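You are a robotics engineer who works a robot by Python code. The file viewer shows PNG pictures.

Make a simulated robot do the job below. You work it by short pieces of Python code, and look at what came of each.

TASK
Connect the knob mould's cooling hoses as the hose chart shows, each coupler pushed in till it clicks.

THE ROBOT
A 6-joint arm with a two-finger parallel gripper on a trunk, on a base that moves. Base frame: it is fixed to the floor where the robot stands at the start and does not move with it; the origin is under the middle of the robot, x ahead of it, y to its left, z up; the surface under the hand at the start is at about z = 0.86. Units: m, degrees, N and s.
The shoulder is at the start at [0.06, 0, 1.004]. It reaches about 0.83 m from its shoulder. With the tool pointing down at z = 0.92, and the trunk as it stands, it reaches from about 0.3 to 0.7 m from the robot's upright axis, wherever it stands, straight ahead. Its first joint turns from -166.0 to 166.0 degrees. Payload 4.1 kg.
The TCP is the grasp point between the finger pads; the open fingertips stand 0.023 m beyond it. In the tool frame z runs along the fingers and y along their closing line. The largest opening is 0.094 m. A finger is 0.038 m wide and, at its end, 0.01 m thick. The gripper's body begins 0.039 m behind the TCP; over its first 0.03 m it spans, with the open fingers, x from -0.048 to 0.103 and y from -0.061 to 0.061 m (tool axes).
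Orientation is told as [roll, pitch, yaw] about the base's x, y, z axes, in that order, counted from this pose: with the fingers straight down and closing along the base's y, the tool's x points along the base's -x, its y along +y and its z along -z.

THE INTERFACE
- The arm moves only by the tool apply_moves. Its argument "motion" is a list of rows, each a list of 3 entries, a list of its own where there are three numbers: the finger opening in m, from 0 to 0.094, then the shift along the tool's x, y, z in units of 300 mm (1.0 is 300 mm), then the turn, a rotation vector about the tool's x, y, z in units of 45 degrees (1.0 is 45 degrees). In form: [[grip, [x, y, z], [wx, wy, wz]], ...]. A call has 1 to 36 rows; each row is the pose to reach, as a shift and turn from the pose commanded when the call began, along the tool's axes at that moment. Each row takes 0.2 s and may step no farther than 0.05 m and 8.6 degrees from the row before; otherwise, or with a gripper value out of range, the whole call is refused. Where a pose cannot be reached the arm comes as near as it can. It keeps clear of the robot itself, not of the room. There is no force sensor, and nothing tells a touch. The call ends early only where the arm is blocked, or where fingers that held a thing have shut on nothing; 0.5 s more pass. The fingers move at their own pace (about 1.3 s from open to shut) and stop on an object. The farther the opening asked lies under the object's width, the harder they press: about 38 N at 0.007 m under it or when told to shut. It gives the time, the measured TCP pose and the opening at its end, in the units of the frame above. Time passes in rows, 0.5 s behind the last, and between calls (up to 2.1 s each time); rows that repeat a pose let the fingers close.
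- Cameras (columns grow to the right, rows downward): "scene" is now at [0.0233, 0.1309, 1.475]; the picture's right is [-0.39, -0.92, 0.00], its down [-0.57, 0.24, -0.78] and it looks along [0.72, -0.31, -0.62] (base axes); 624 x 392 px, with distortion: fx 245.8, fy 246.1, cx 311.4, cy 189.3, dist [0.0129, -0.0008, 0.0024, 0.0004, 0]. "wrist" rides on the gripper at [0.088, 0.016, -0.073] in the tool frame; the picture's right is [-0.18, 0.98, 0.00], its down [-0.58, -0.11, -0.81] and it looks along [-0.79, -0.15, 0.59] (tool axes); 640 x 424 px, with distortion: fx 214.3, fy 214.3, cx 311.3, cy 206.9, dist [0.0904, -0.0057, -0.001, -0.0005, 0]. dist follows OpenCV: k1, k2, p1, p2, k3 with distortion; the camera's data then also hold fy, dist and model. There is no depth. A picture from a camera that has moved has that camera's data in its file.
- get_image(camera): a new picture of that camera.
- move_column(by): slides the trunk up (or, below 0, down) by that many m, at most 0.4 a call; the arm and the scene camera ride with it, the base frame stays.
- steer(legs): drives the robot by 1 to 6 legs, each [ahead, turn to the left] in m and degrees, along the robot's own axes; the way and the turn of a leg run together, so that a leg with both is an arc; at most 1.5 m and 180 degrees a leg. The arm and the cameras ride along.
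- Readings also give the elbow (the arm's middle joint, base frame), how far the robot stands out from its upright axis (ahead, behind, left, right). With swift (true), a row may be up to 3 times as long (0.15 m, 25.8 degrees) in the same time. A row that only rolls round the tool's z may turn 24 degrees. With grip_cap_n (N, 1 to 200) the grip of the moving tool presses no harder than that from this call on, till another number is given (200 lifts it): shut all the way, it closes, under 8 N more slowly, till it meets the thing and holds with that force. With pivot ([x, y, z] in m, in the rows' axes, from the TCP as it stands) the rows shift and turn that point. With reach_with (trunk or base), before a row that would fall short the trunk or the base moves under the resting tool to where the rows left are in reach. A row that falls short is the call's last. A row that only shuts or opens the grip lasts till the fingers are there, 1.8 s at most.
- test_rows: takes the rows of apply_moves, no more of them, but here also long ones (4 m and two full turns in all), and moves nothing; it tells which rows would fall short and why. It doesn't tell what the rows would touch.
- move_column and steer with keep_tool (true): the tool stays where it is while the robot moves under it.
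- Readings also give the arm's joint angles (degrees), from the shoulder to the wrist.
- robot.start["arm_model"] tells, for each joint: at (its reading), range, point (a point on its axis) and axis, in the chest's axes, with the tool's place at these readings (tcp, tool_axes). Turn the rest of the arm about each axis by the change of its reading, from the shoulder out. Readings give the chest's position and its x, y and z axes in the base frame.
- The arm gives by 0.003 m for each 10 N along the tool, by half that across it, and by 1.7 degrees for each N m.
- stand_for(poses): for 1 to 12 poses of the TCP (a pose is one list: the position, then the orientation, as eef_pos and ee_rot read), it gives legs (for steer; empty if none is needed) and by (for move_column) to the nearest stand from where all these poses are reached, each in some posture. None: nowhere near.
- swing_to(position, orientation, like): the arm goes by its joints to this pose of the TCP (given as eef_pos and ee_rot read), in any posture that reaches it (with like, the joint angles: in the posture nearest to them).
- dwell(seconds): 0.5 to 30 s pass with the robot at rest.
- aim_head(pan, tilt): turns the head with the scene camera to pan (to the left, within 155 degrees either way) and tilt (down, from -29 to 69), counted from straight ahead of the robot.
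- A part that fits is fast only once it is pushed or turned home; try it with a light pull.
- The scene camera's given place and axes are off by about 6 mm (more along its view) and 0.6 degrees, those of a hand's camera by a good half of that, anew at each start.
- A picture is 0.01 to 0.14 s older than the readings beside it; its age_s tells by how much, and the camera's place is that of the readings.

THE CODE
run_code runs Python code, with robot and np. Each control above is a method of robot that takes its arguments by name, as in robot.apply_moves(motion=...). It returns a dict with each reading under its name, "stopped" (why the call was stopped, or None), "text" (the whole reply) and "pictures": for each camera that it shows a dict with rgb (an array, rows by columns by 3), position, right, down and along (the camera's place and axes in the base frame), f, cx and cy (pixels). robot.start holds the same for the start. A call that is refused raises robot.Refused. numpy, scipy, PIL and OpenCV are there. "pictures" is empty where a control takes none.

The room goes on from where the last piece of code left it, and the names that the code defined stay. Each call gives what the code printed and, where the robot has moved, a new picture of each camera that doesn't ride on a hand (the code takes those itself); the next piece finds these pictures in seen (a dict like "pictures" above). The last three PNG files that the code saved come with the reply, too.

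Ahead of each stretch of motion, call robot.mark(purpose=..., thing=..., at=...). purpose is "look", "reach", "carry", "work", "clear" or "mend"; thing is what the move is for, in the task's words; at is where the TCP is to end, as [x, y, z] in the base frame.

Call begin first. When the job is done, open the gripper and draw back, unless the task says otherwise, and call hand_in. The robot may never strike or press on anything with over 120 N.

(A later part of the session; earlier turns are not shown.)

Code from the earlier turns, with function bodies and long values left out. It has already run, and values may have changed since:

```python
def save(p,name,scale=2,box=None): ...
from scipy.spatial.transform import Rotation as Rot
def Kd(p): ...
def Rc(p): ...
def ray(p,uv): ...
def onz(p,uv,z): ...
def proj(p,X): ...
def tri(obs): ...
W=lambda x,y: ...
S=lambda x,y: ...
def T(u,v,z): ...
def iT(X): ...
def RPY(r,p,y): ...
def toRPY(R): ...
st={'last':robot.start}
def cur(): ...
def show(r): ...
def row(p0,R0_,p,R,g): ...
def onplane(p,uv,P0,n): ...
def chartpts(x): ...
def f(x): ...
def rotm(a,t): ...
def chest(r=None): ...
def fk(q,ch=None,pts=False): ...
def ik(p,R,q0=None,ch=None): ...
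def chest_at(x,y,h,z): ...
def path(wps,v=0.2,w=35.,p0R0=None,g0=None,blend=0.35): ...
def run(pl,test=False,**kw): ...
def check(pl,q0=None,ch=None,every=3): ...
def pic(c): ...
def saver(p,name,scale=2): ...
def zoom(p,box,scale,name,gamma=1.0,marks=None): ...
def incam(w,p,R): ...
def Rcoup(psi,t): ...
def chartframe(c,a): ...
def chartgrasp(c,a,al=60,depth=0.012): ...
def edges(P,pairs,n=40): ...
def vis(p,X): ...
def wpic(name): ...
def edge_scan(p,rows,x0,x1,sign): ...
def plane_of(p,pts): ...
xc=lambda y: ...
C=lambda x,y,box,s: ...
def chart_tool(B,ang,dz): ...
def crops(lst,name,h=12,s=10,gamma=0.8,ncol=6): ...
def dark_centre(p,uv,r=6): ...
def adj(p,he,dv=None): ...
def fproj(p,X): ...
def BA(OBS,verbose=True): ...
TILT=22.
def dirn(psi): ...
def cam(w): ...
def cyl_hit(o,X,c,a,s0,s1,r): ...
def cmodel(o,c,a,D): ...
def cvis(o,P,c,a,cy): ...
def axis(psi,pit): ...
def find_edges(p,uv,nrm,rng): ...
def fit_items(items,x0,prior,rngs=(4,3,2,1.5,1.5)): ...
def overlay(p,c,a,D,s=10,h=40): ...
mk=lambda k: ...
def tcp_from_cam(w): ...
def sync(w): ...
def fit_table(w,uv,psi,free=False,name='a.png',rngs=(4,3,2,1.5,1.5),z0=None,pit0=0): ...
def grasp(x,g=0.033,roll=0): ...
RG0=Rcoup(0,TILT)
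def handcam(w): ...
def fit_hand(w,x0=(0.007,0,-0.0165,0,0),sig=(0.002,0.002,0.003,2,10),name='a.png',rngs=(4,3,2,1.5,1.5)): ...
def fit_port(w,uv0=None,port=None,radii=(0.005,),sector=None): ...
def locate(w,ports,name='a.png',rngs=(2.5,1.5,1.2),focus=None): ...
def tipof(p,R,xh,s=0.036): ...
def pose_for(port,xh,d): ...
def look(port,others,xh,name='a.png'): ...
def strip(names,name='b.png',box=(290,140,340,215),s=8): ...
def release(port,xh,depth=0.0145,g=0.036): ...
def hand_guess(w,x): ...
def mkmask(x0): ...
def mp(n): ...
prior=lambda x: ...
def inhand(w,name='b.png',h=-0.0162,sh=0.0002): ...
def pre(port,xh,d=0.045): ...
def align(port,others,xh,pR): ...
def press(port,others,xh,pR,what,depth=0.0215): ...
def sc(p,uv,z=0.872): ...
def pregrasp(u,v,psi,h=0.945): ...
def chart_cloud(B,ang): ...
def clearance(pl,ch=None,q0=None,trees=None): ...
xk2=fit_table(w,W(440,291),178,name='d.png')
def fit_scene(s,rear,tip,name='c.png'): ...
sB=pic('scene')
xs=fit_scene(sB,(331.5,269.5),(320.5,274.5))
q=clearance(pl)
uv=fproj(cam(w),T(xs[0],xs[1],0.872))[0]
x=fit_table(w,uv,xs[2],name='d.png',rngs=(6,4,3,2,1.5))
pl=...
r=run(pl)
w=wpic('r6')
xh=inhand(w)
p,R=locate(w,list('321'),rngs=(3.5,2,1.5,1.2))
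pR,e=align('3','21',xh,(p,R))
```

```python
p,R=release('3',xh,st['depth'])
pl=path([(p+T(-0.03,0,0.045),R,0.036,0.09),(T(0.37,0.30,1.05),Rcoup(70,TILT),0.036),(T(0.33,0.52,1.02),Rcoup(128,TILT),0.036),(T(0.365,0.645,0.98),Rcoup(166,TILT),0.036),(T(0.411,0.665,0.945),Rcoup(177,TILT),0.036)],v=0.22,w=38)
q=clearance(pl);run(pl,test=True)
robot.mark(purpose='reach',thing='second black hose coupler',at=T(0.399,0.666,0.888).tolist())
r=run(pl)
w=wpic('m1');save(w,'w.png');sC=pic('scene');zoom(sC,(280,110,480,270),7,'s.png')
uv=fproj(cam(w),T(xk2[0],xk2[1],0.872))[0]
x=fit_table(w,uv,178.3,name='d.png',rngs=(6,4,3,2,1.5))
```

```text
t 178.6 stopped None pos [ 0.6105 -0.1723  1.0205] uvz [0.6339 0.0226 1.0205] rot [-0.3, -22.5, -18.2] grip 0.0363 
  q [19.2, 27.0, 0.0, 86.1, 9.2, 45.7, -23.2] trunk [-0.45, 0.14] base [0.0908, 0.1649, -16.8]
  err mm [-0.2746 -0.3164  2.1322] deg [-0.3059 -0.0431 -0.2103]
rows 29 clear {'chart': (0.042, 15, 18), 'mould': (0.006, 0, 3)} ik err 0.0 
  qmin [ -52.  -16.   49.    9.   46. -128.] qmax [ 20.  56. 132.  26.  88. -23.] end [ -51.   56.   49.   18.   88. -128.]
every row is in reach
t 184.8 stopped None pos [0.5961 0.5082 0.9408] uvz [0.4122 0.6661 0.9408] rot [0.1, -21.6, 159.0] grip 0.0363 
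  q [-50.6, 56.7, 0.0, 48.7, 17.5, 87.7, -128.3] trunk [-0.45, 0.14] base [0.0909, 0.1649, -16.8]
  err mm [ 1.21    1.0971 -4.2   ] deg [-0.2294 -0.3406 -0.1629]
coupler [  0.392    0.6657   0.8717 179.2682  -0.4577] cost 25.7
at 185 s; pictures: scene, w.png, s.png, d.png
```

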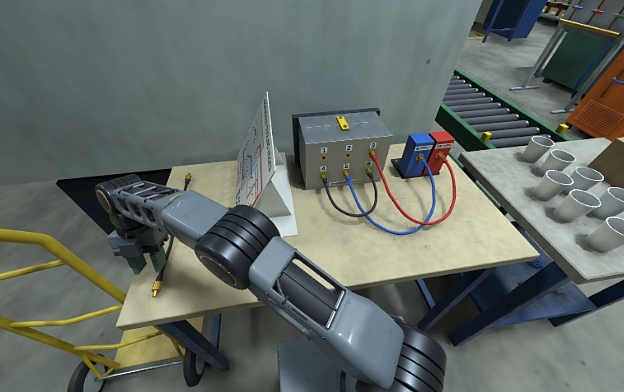

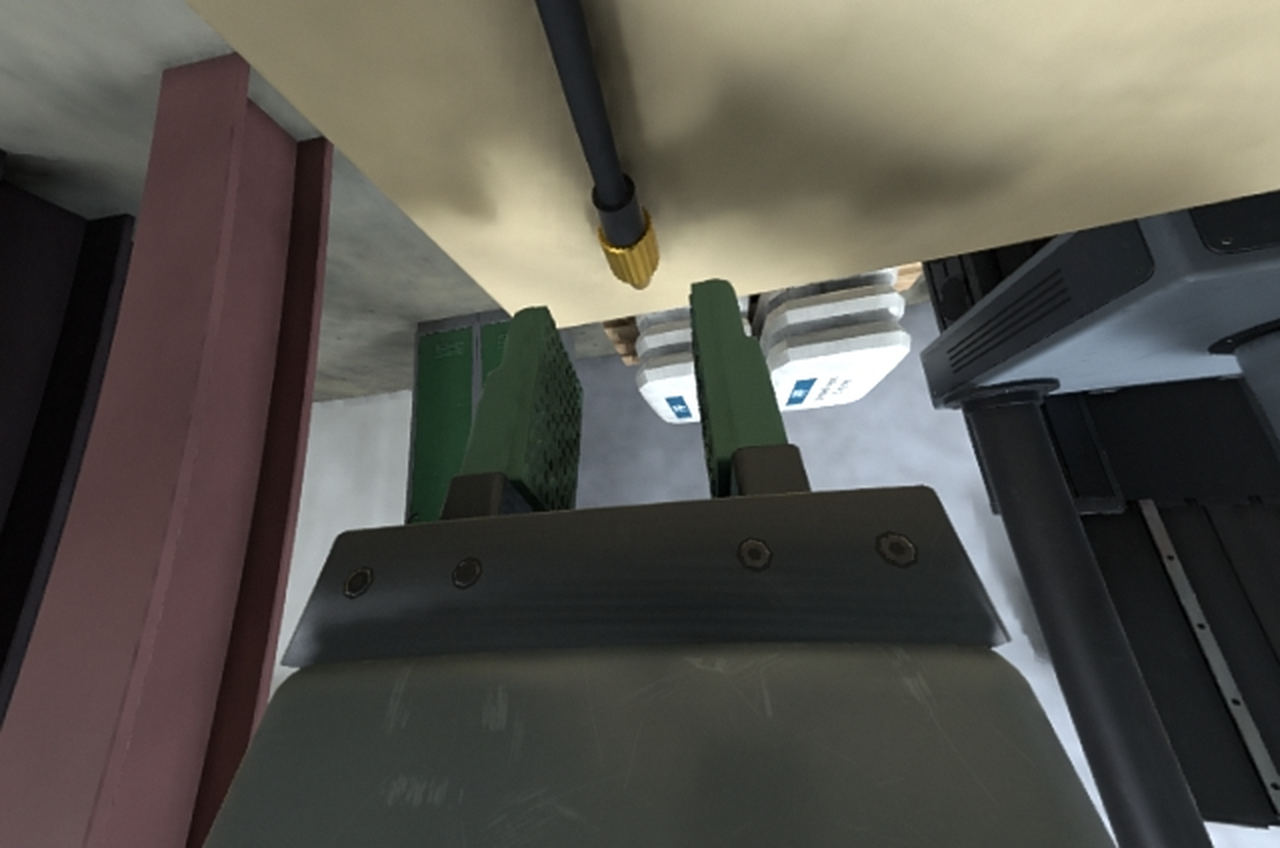

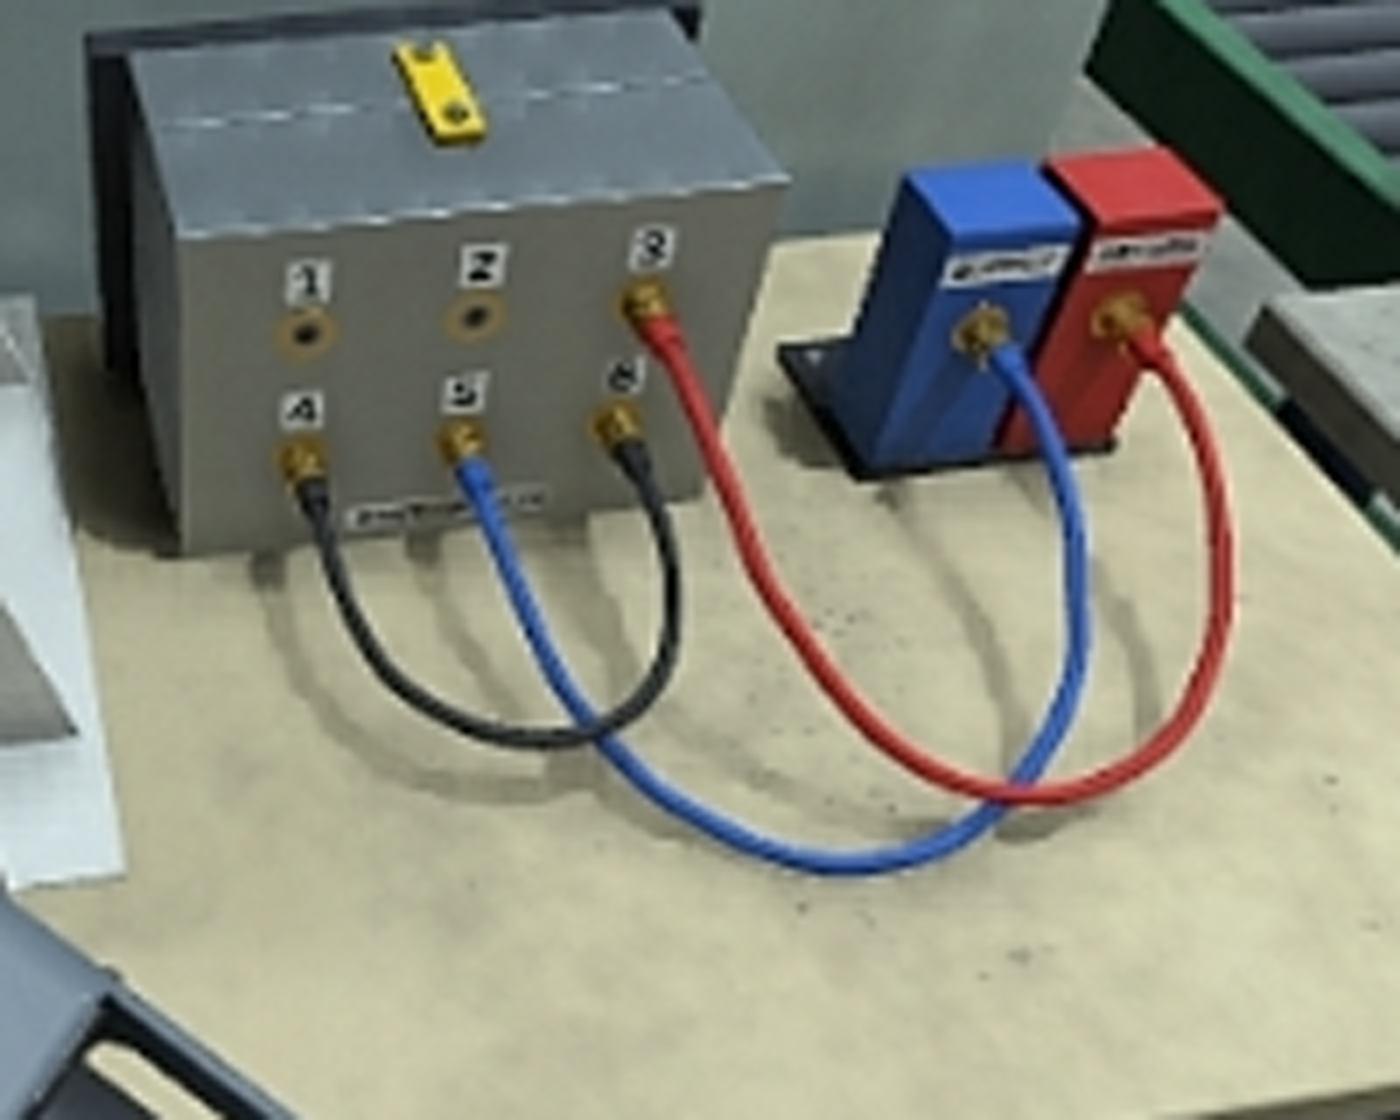

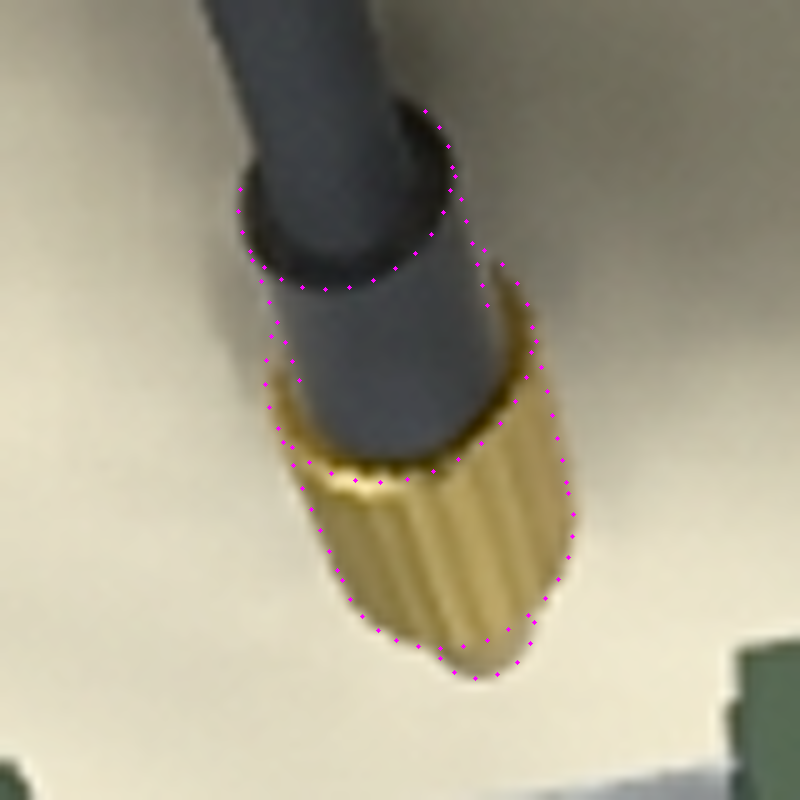

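```python
x[4]=0;sync(w);BACK=0.0052
r=grasp(x)
w=wpic('m2');print(iT(tcp_from_cam(w)[0]));xh=inhand(w,None)
assert 0.017<r['grip_width']<0.02
robot.mark(purpose='carry',thing='black hose coupler to port 2',at=pre('2',xh).tolist())
p,R=st['cmd']
pl=path([(p+T(-0.008,-0.004,0.06),R,0,0.1),(T(0.31,0.60,1.245),Rcoup(170,17),0),(T(0.345,0.58,1.285),Rcoup(135,19),0),(T(0.385,0.55,1.295),Rcoup(80,TILT),0),(T(0.43,0.43,1.295),Rcoup(0,TILT),0),(T(0.43,0.28,1.28),Rcoup(-75,TILT),0),(T(0.435,0.12,1.205),Rcoup(-85,TILT),0),(T(0.46,-0.005,1.07),Rcoup(-72,TILT),0)],v=0.13,w=37)
clearance(pl);print(len(pl))
segs=[pl[:36],pl[36:57],pl[57:]]
a=(p,R)
for sg in segs: print(max(np.degrees(Rot.from_matrix(a[1].T@b[1]).magnitude()) for b in sg),iT(sg[-1][0]),toRPY(sg[-1][1]));a=sg[-1]
```

```text
cmd-cam [-3.156   0.5113  3.5453] [0.1413 0.2191 0.083 ] read-cam [-1.946   1.6084 -0.6547]
t 187.5 stopped None pos [0.5811 0.5143 0.8894] uvz [0.3961 0.6673 0.8894] rot [0.2, -22.1, 161.2] grip 0.0184 
  q [-51.9, 58.2, 0.0, 55.3, 17.8, 80.6, -131.5] trunk [-0.45, 0.14] base [0.0909, 0.1649, -16.8]
  err mm [-1.0944  1.6474  2.2094] deg [-0.1436  0.1541 -0.1931]
[0.3958 0.6655 0.8883]
in hand mm [  4.6   0.7 -16.1] yaw,pitch [-0.4 -0.8] tip [ 40.6   0.4 -16.6] cost 15.6
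rows 65 clear {'chart': (0.125, 55, 24), 'mould': (0.155, 64, 14)} ik err 0.0 
  qmin [ -56.   -7.   43.  -23.   55. -132.] qmax [ 21.  58. 111.  20. 113.  96.] end [ 21.   1. 111. -21.  55.  62.]
65
152.91381496569295 [0.4152 0.4695 1.295 ] [  0.     -22.       8.5544]
110.91479987286691 [0.4367 0.1177 1.1979] [   0.      -22.     -102.3604]
12.560426115553753 [ 0.46  -0.005  1.07 ] [  0.  -22.  -89.8]
at 188 s; pictures: scene
```

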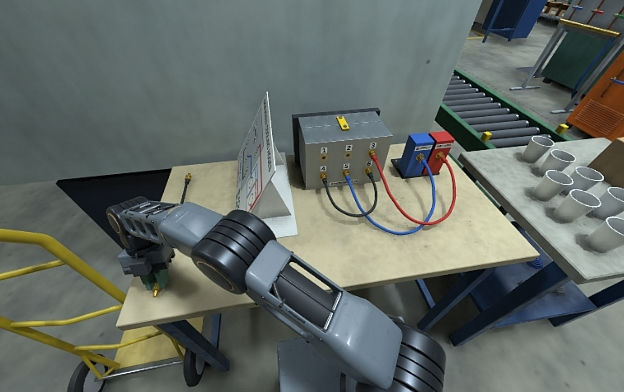

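```python
pl=path([(p+T(-0.008,-0.004,0.06),R,0,0.1),(T(0.31,0.60,1.245),Rcoup(170,17),0),(T(0.345,0.58,1.285),Rcoup(135,19),0),(T(0.385,0.55,1.295),Rcoup(80,TILT),0),(T(0.41,0.49,1.295),Rcoup(40,TILT),0)],v=0.13,w=37)
print(len(pl));r=run(pl)
if not r['stopped']:
    pl=path([(T(0.43,0.43,1.295),Rcoup(0,TILT),0),(T(0.43,0.28,1.28),Rcoup(-75,TILT),0),(T(0.435,0.12,1.205),Rcoup(-85,TILT),0),(T(0.46,-0.005,1.07),Rcoup(-72,TILT),0)],v=0.13,w=37)
    print(len(pl));r=run(pl)
w=wpic('m3');xh=inhand(w,None);sB=pic('scene');zoom(sB,(200,130,480,310),6,'s.png');save(w,'w.png')
```

```text
35
t 195.3 stopped None pos [0.5387 0.3434 1.2963] uvz [0.4079 0.4916 1.2963] rot [-0.1, -21.9, 22.1] grip 0.0184 
  q [-44.6, 5.2, 0.0, 67.9, -2.1, 85.2, 5.2] trunk [-0.45, 0.14] base [0.0909, 0.1649, -16.8]
  err mm [-2.0637  1.6393  1.3   ] deg [-0.1236  0.0576 -0.1374]
32
t 202.2 stopped None pos [ 0.4345 -0.1411  1.0715] uvz [ 0.4568 -0.0015  1.0715] rot [-0.3, -22.1, -89.8] grip 0.0184 
  q [20.2, 0.5, 0.0, 112.1, -21.4, 55.6, 62.9] trunk [-0.45, 0.14] base [0.0909, 0.1649, -16.8]
  err mm [-3.1662  3.4792  1.5   ] deg [-0.101   0.2777 -0.1126]
in hand mm [  4.4   0.3 -16.2] yaw,pitch [ 0.  -0.1] tip [ 40.4   0.3 -16.3] cost 17.6
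at 202 s; pictures: scene, s.png, w.png
```

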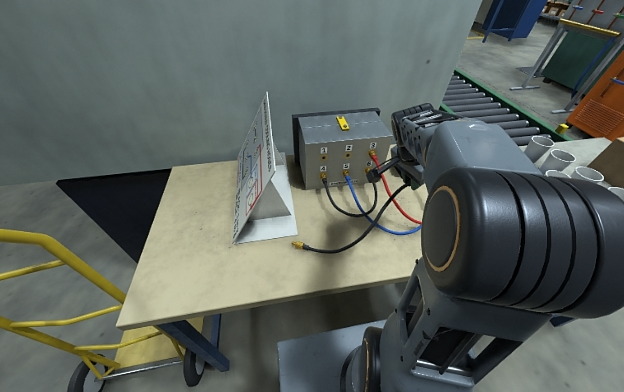

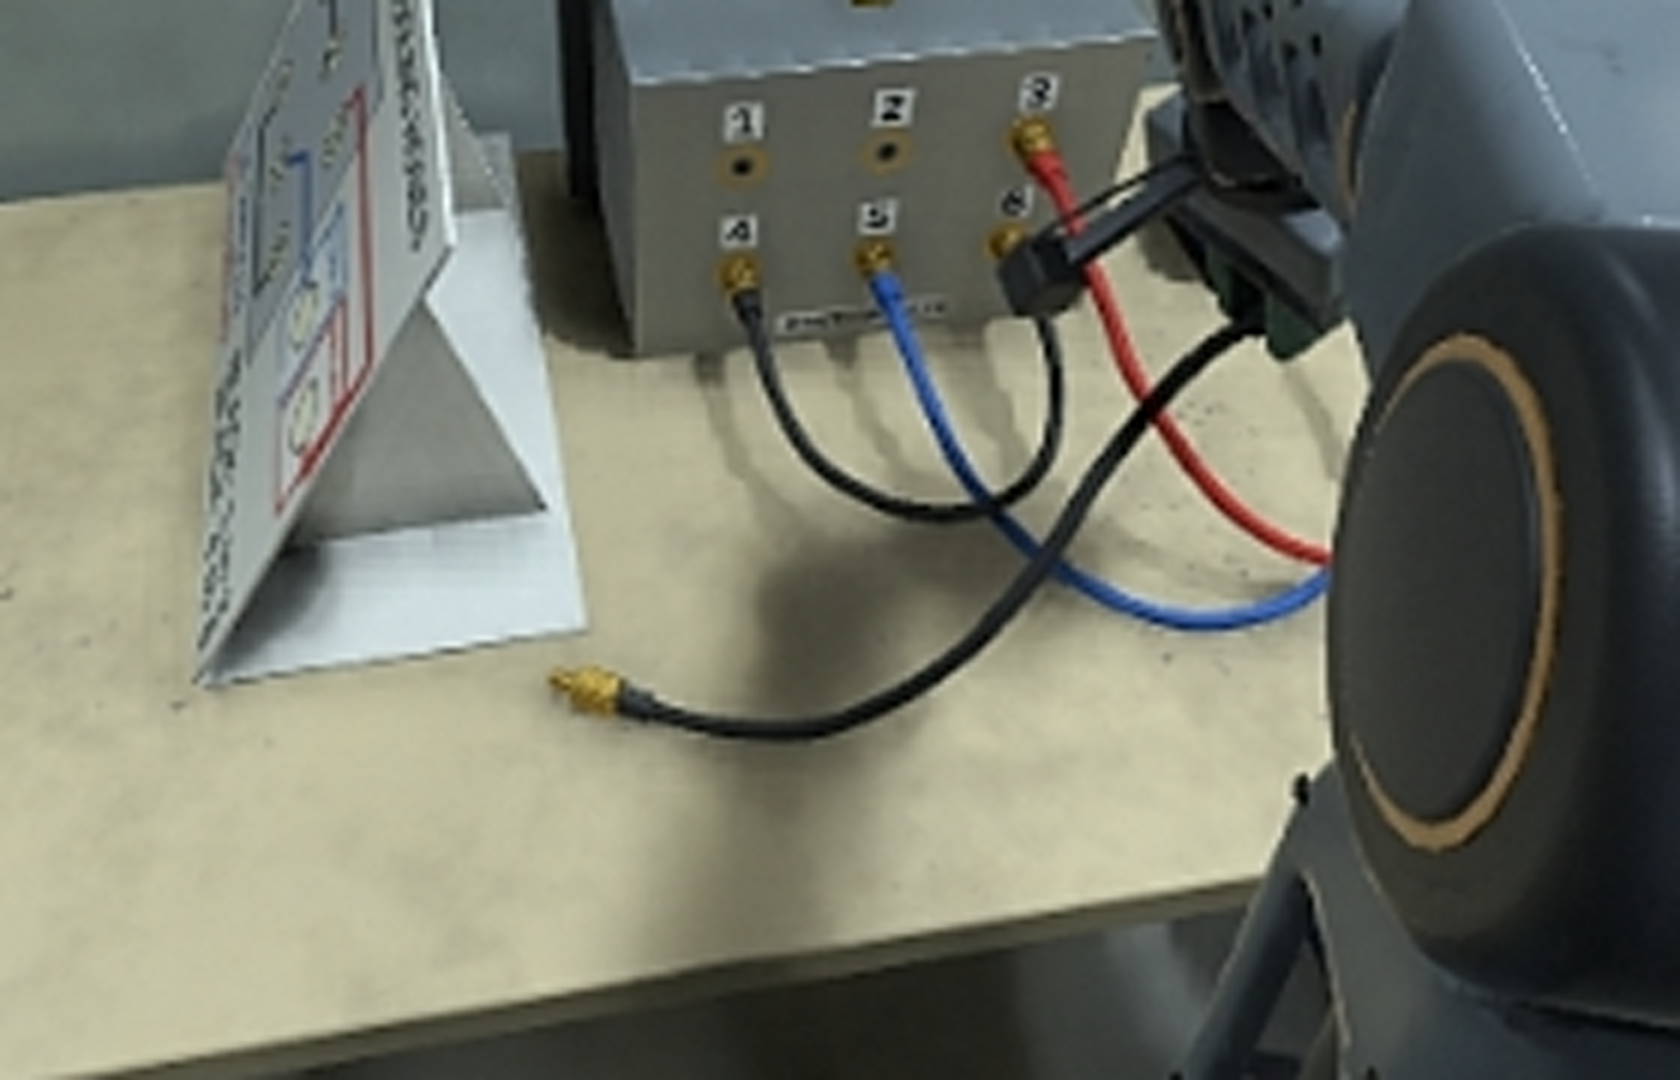

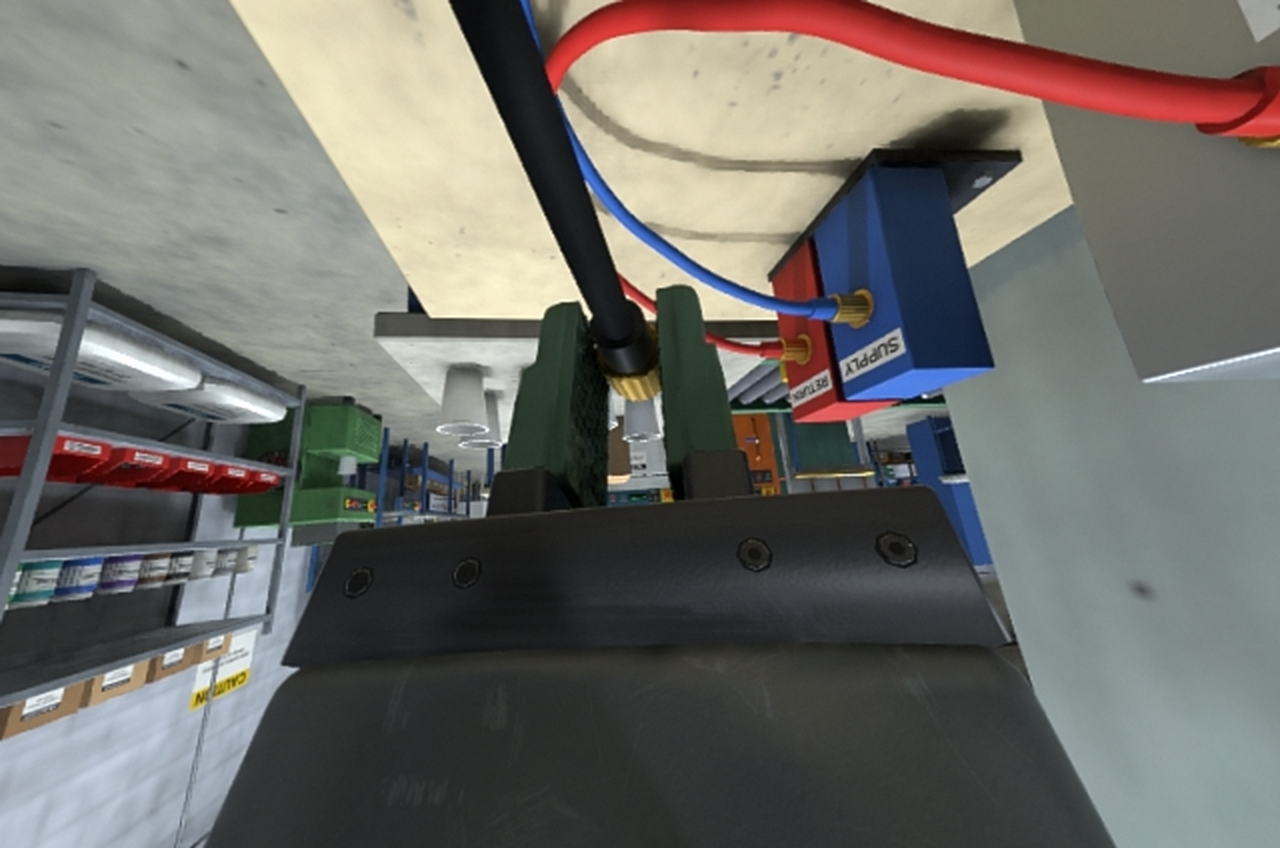

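```python
sync(w)
pl=path([(T(0.515,0.005,1.07),Rcoup(-50,TILT),0),(T(0.56,0.07,1.045),Rcoup(-18,TILT),0),(pre('2',xh),RG0,0)],v=0.10,w=30);clearance(pl)
r=run(pl)
w=wpic('m4');save(w,'w.png');xh=inhand(w);p,R=locate(w,list('21'),rngs=(3.5,2,1.5,1.2))
```

```text
cmd-cam [ 2.8125 -1.1808 -2.6126] [ 0.1589 -0.2112  0.0466] read-cam [-0.3536  2.2983 -1.1126]
rows 15 clear {'chart': (0.158, 14, 20), 'mould': (0.062, 14, 3)} ik err 0.0 
  qmin [ 11.   1. 105. -21.  39. -14.] qmax [ 20.  14. 111.   6.  55.  61.] end [ 11.  14. 105.   6.  39. -14.]
t 205.7 stopped None pos [ 0.5816 -0.0729  1.0167] uvz [0.576  0.1084 1.0167] rot [0.1, -22.0, -18.0] grip 0.0184 
  q [10.6, 14.0, 0.0, 105.3, 5.9, 39.0, -13.5] trunk [-0.45, 0.14] base [0.0909, 0.1649, -16.8]
  err mm [-0.0342 -1.4121  0.1324] deg [ 0.0882 -0.0285 -0.1625]
in hand mm [  4.4   0.5 -16.1] yaw,pitch [-0.1 -0.4] tip [ 40.4   0.4 -16.4] cost 15.9
locate: shift mm [-0.5  -0.5  -0.26] tcp [0.577  0.1089 1.0162] read [0.576  0.1084 1.0167] cost 3.8 n 184
at 206 s; pictures: scene, w.png, b.png, a.png
```

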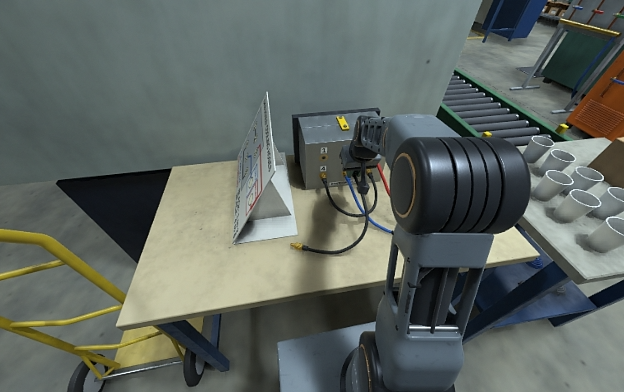

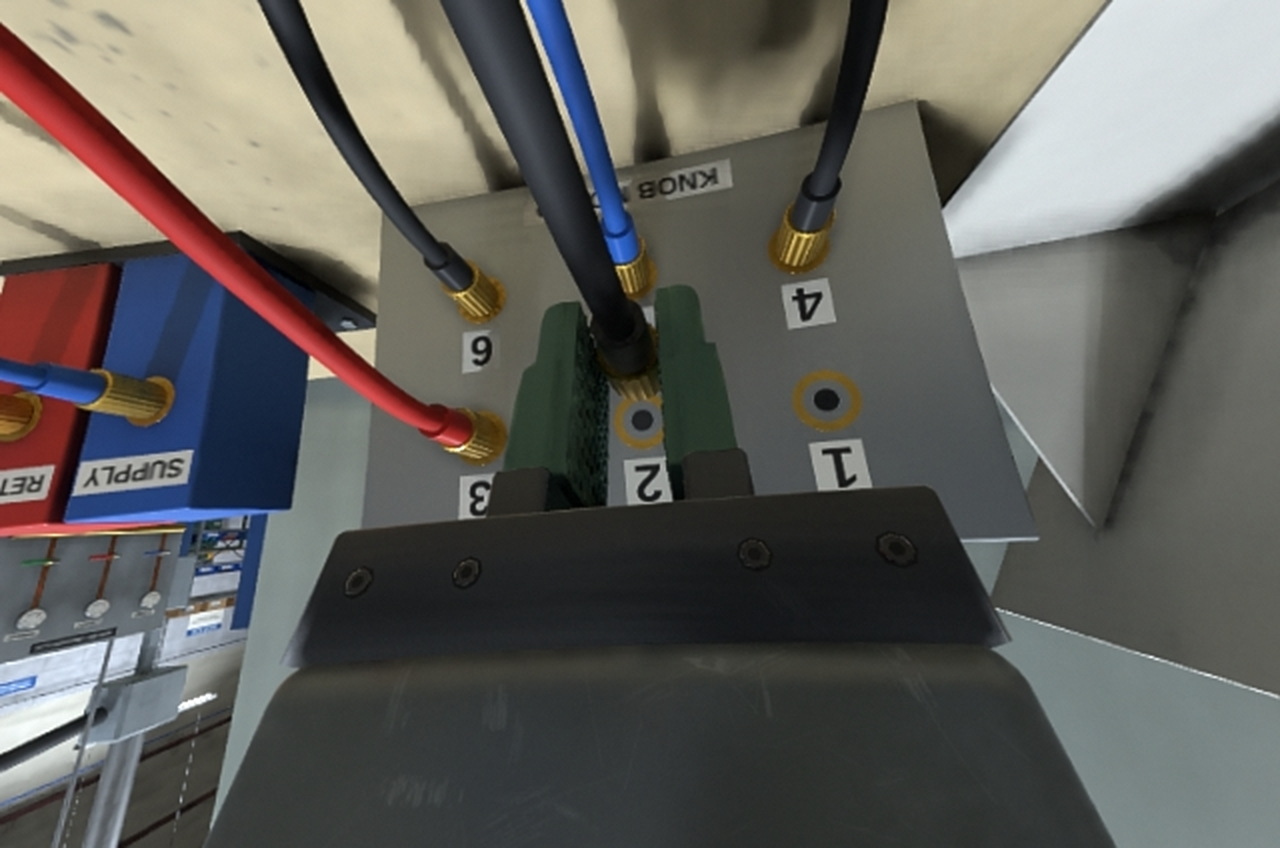

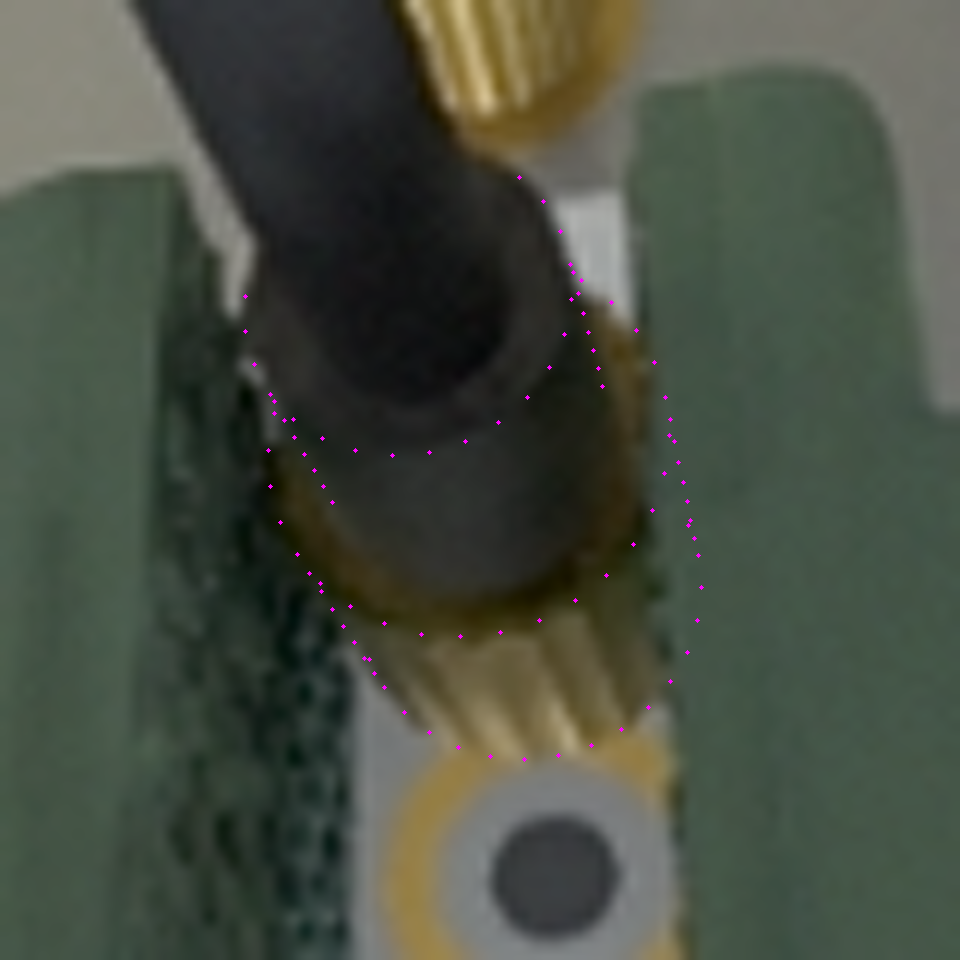

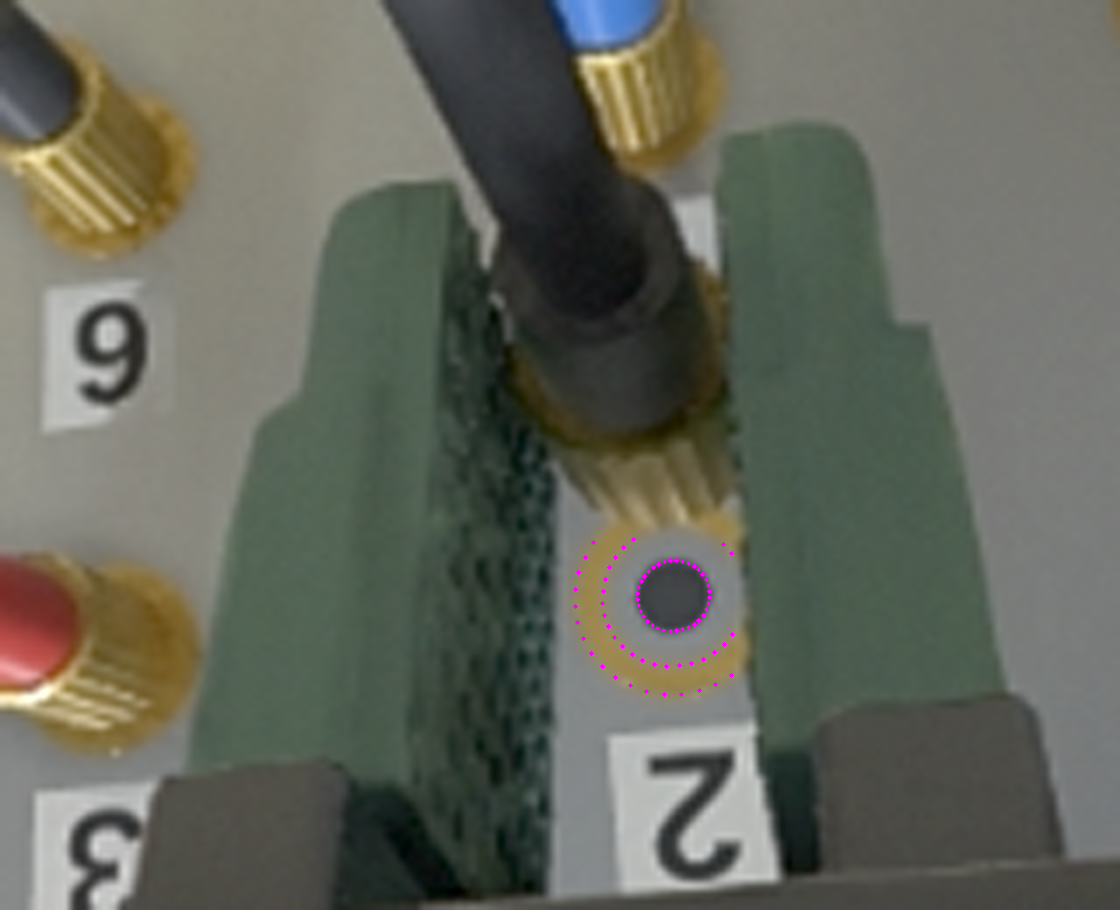

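```python
pR,e=align('2','1',xh,(p,R))
if np.hypot(e[1],e[2])<1.6: print(press('2','1',xh,pR,'black hose coupler into port 2'))
```

```text
t 207.3 stopped None pos [ 0.6186 -0.0894  1.0182] uvz [0.6163 0.104  1.0182] rot [0.0, -22.5, -18.0] grip 0.0184 
  q [10.5, 20.6, 0.0, 95.9, 5.5, 41.4, -13.0] trunk [-0.45, 0.14] base [0.0909, 0.1649, -16.8]
  err mm [ 0.3207  1.3209 -0.2448] deg [-0.0179 -0.0551 -0.0194]
locate: shift mm [-0.7   0.07  1.26] tcp [0.6171 0.1032 1.0182] read [0.6163 0.104  1.0182] cost 4.6 n 128
tip-port mm [-3.88  0.55 -0.24] axis [ 1.     -0.0063 -0.0009] lag mm [-1.13 -0.56  0.21]
t 208.5 stopped None pos [ 0.6304 -0.0944  1.0178] uvz [0.6291 0.1028 1.0178] rot [0.0, -22.2, -18.2] grip 0.0184 
  q [10.3, 22.7, 0.0, 92.7, 5.1, 42.8, -12.3] trunk [-0.45, 0.14] base [0.0908, 0.1649, -16.8]
  err mm [ 0.0843  0.1675 -0.6448] deg [ 0.0752  0.2301 -0.2194]
locate: shift mm [-0.5  -0.74  0.59] tcp [0.628  0.1027 1.0185] read [0.6291 0.1028 1.0178] cost 3.3 n 120
tip-port mm [ 6.94 -0.09 -0.18] axis [ 1.     -0.008  -0.0054] lag mm [ 0.97  0.   -0.03]
t 209.9 stopped None pos [ 0.6364 -0.0954  1.0186] uvz [0.6351 0.1037 1.0186] rot [0.1, -21.4, -18.2] grip 0.0184 
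  q [10.0, 24.6, 0.0, 89.8, 4.7, 44.6, -11.8] trunk [-0.45, 0.14] base [0.0908, 0.1649, -16.8]
  err mm [-7.3973  1.0495  0.1552] deg [ 0.4118  0.9618 -0.182 ]
locate: shift mm [ 0.01 -0.58  1.11] tcp [0.6354 0.1027 1.0189] read [0.6351 0.1037 1.0186] cost 4.1 n 115
tip-port mm [14.15 -0.04 -0.3 ] axis [ 0.9998 -0.0072 -0.0177] lag mm [ 7.06 -0.   -0.42]
t 211.0 stopped None pos [ 0.636  -0.0953  1.0183] uvz [0.6347 0.1037 1.0183] rot [0.1, -22.6, -17.9] grip 0.0184 
  q [10.2, 23.4, 0.0, 91.6, 5.2, 42.7, -12.4] trunk [-0.45, 0.14] base [0.0912, 0.1648, -16.8]
  err mm [ 2.541   1.0225 -0.1448] deg [ 0.0392 -0.1787  0.1189]
locate: shift mm [ 0.65 -1.52 -0.  ] tcp [0.6351 0.1027 1.0185] read [0.6347 0.1037 1.0183] cost 3.9 n 115
tip-port mm [14.18  0.05  0.3 ] axis [ 1.     -0.005   0.0051] lag mm [-2.95 -0.02 -0.09]
True
at 211 s; pictures: scene, al.png, a.png, b.png
```

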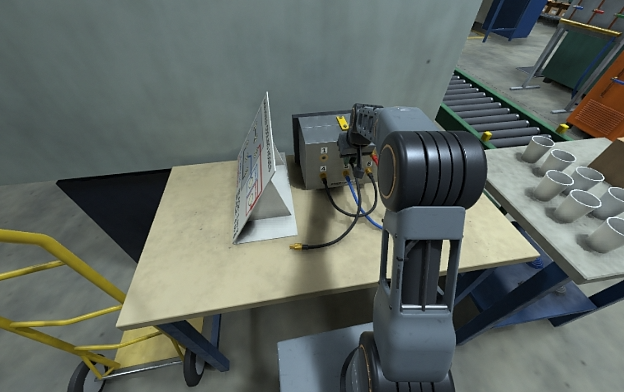

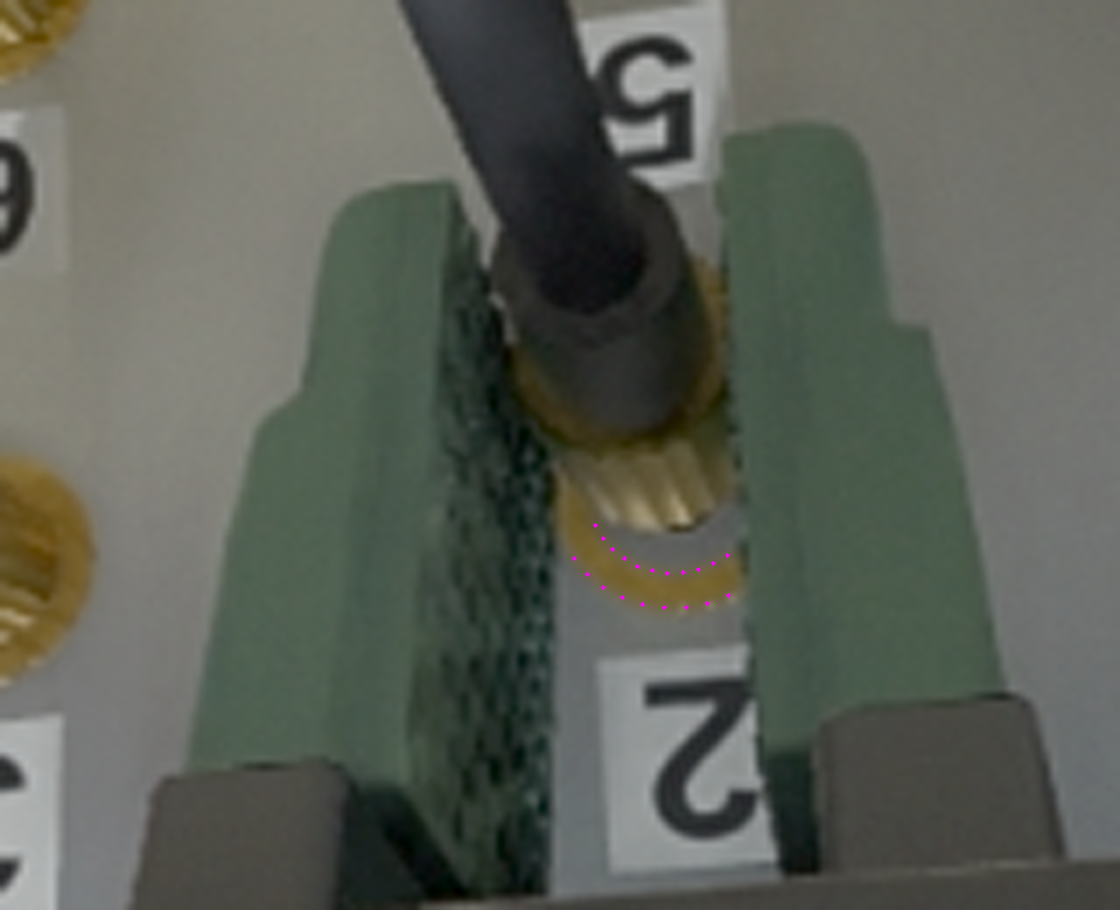

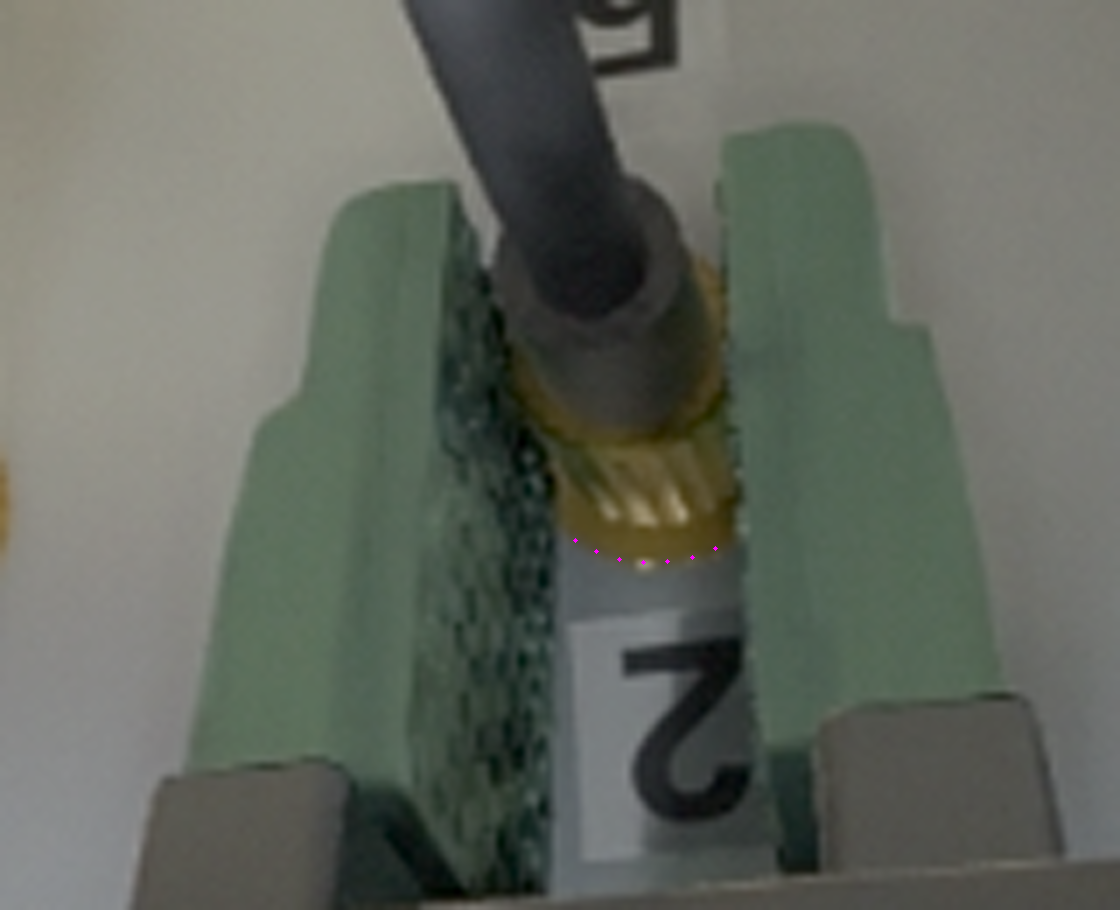

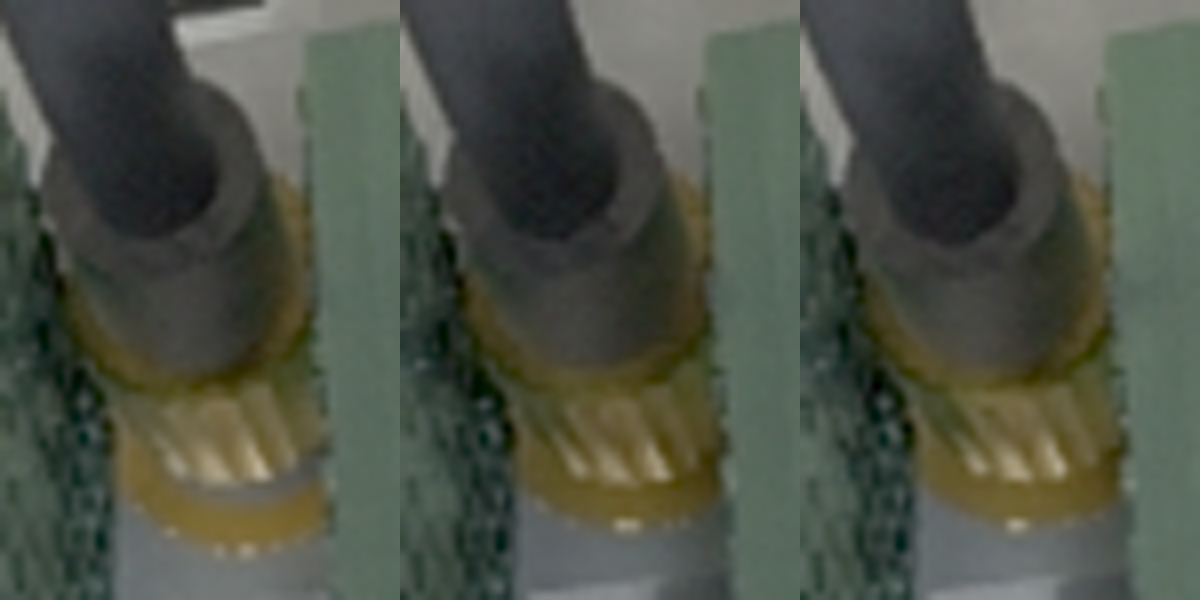

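```python
p,R=release('2',xh,st['depth'])
sB=pic('scene')
xs=fit_scene(sB,(301.5,246),(289.5,246))
pl=path([(p+T(-0.03,0,0.045),R,0.036,0.09),(T(0.49,0.20,1.04),Rcoup(45,TILT),0.036),(*pregrasp(*xs),0.036)],v=0.18,w=38)
q=clearance(pl);clearance([(T(xs[0],xs[1],0.888),Rcoup(xs[2],TILT),0)],q0=q)
robot.mark(purpose='reach',thing='black hose free coupler',at=T(xs[0],xs[1],0.888).tolist())
r=run(pl)
w=wpic('m5');save(w,'w.png')
uv=fproj(cam(w),T(xs[0],xs[1],0.872))[0]
fit_table(w,uv,xs[2],free=True,name='d.png',rngs=(6,4,3,2,1.5))
x=fit_table(w,uv,xs[2],name='d.png',rngs=(6,4,3,2,1.5))
```

```text
t 211.9 stopped None pos [ 0.6352 -0.0956  1.0202] uvz [0.634  0.1032 1.0202] rot [0.2, -22.3, -18.0] grip 0.0365 
  q [10.2, 23.8, 0.0, 90.9, 5.2, 43.5, -12.4] trunk [-0.45, 0.14] base [0.0908, 0.1649, -16.8]
  err mm [-1.1585  0.4923  1.7552] deg [0.2198 0.078  0.0568]
scene fit [ 0.4289  0.2898 83.5073]
rows 17 clear {'chart': (0.071, 16, 0), 'mould': (0.005, 0, 3)} ik err 0.0 
  qmin [  -3.    1.   91.    5.   43. -103.] qmax [ 11.  24. 130.  32.  48. -12.] end [  -3.    6.  130.   32.   44. -103.]
rows 1 clear {'chart': (0.016, 0, 0), 'mould': (0.164, 0, 18)} ik err 0.0 
  qmin [  -6.   15.  132.   40.   35. -110.] qmax [  -6.   15.  132.   40.   35. -110.] end [  -6.   15.  132.   40.   35. -110.]
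t 215.6 stopped None pos [0.4837 0.1253 0.945 ] uvz [0.4222 0.2672 0.945 ] rot [-0.2, -21.9, 65.9] grip 0.0365 
  q [-2.6, 5.0, 0.0, 131.2, 31.8, 44.4, -103.4] trunk [-0.45, 0.14] base [0.0909, 0.1649, -16.8]
  err mm [-4.1354 -0.8127  0.    ] deg [-0.1672 -0.1282  0.118 ]
coupler [ 0.4308  0.2917  0.8696 77.5908  0.1684] cost 28.7
coupler [ 0.4298  0.2886  0.8719 77.1514 -0.6516] cost 24.2
at 216 s; pictures: scene, c.png, w.png, d.png
```

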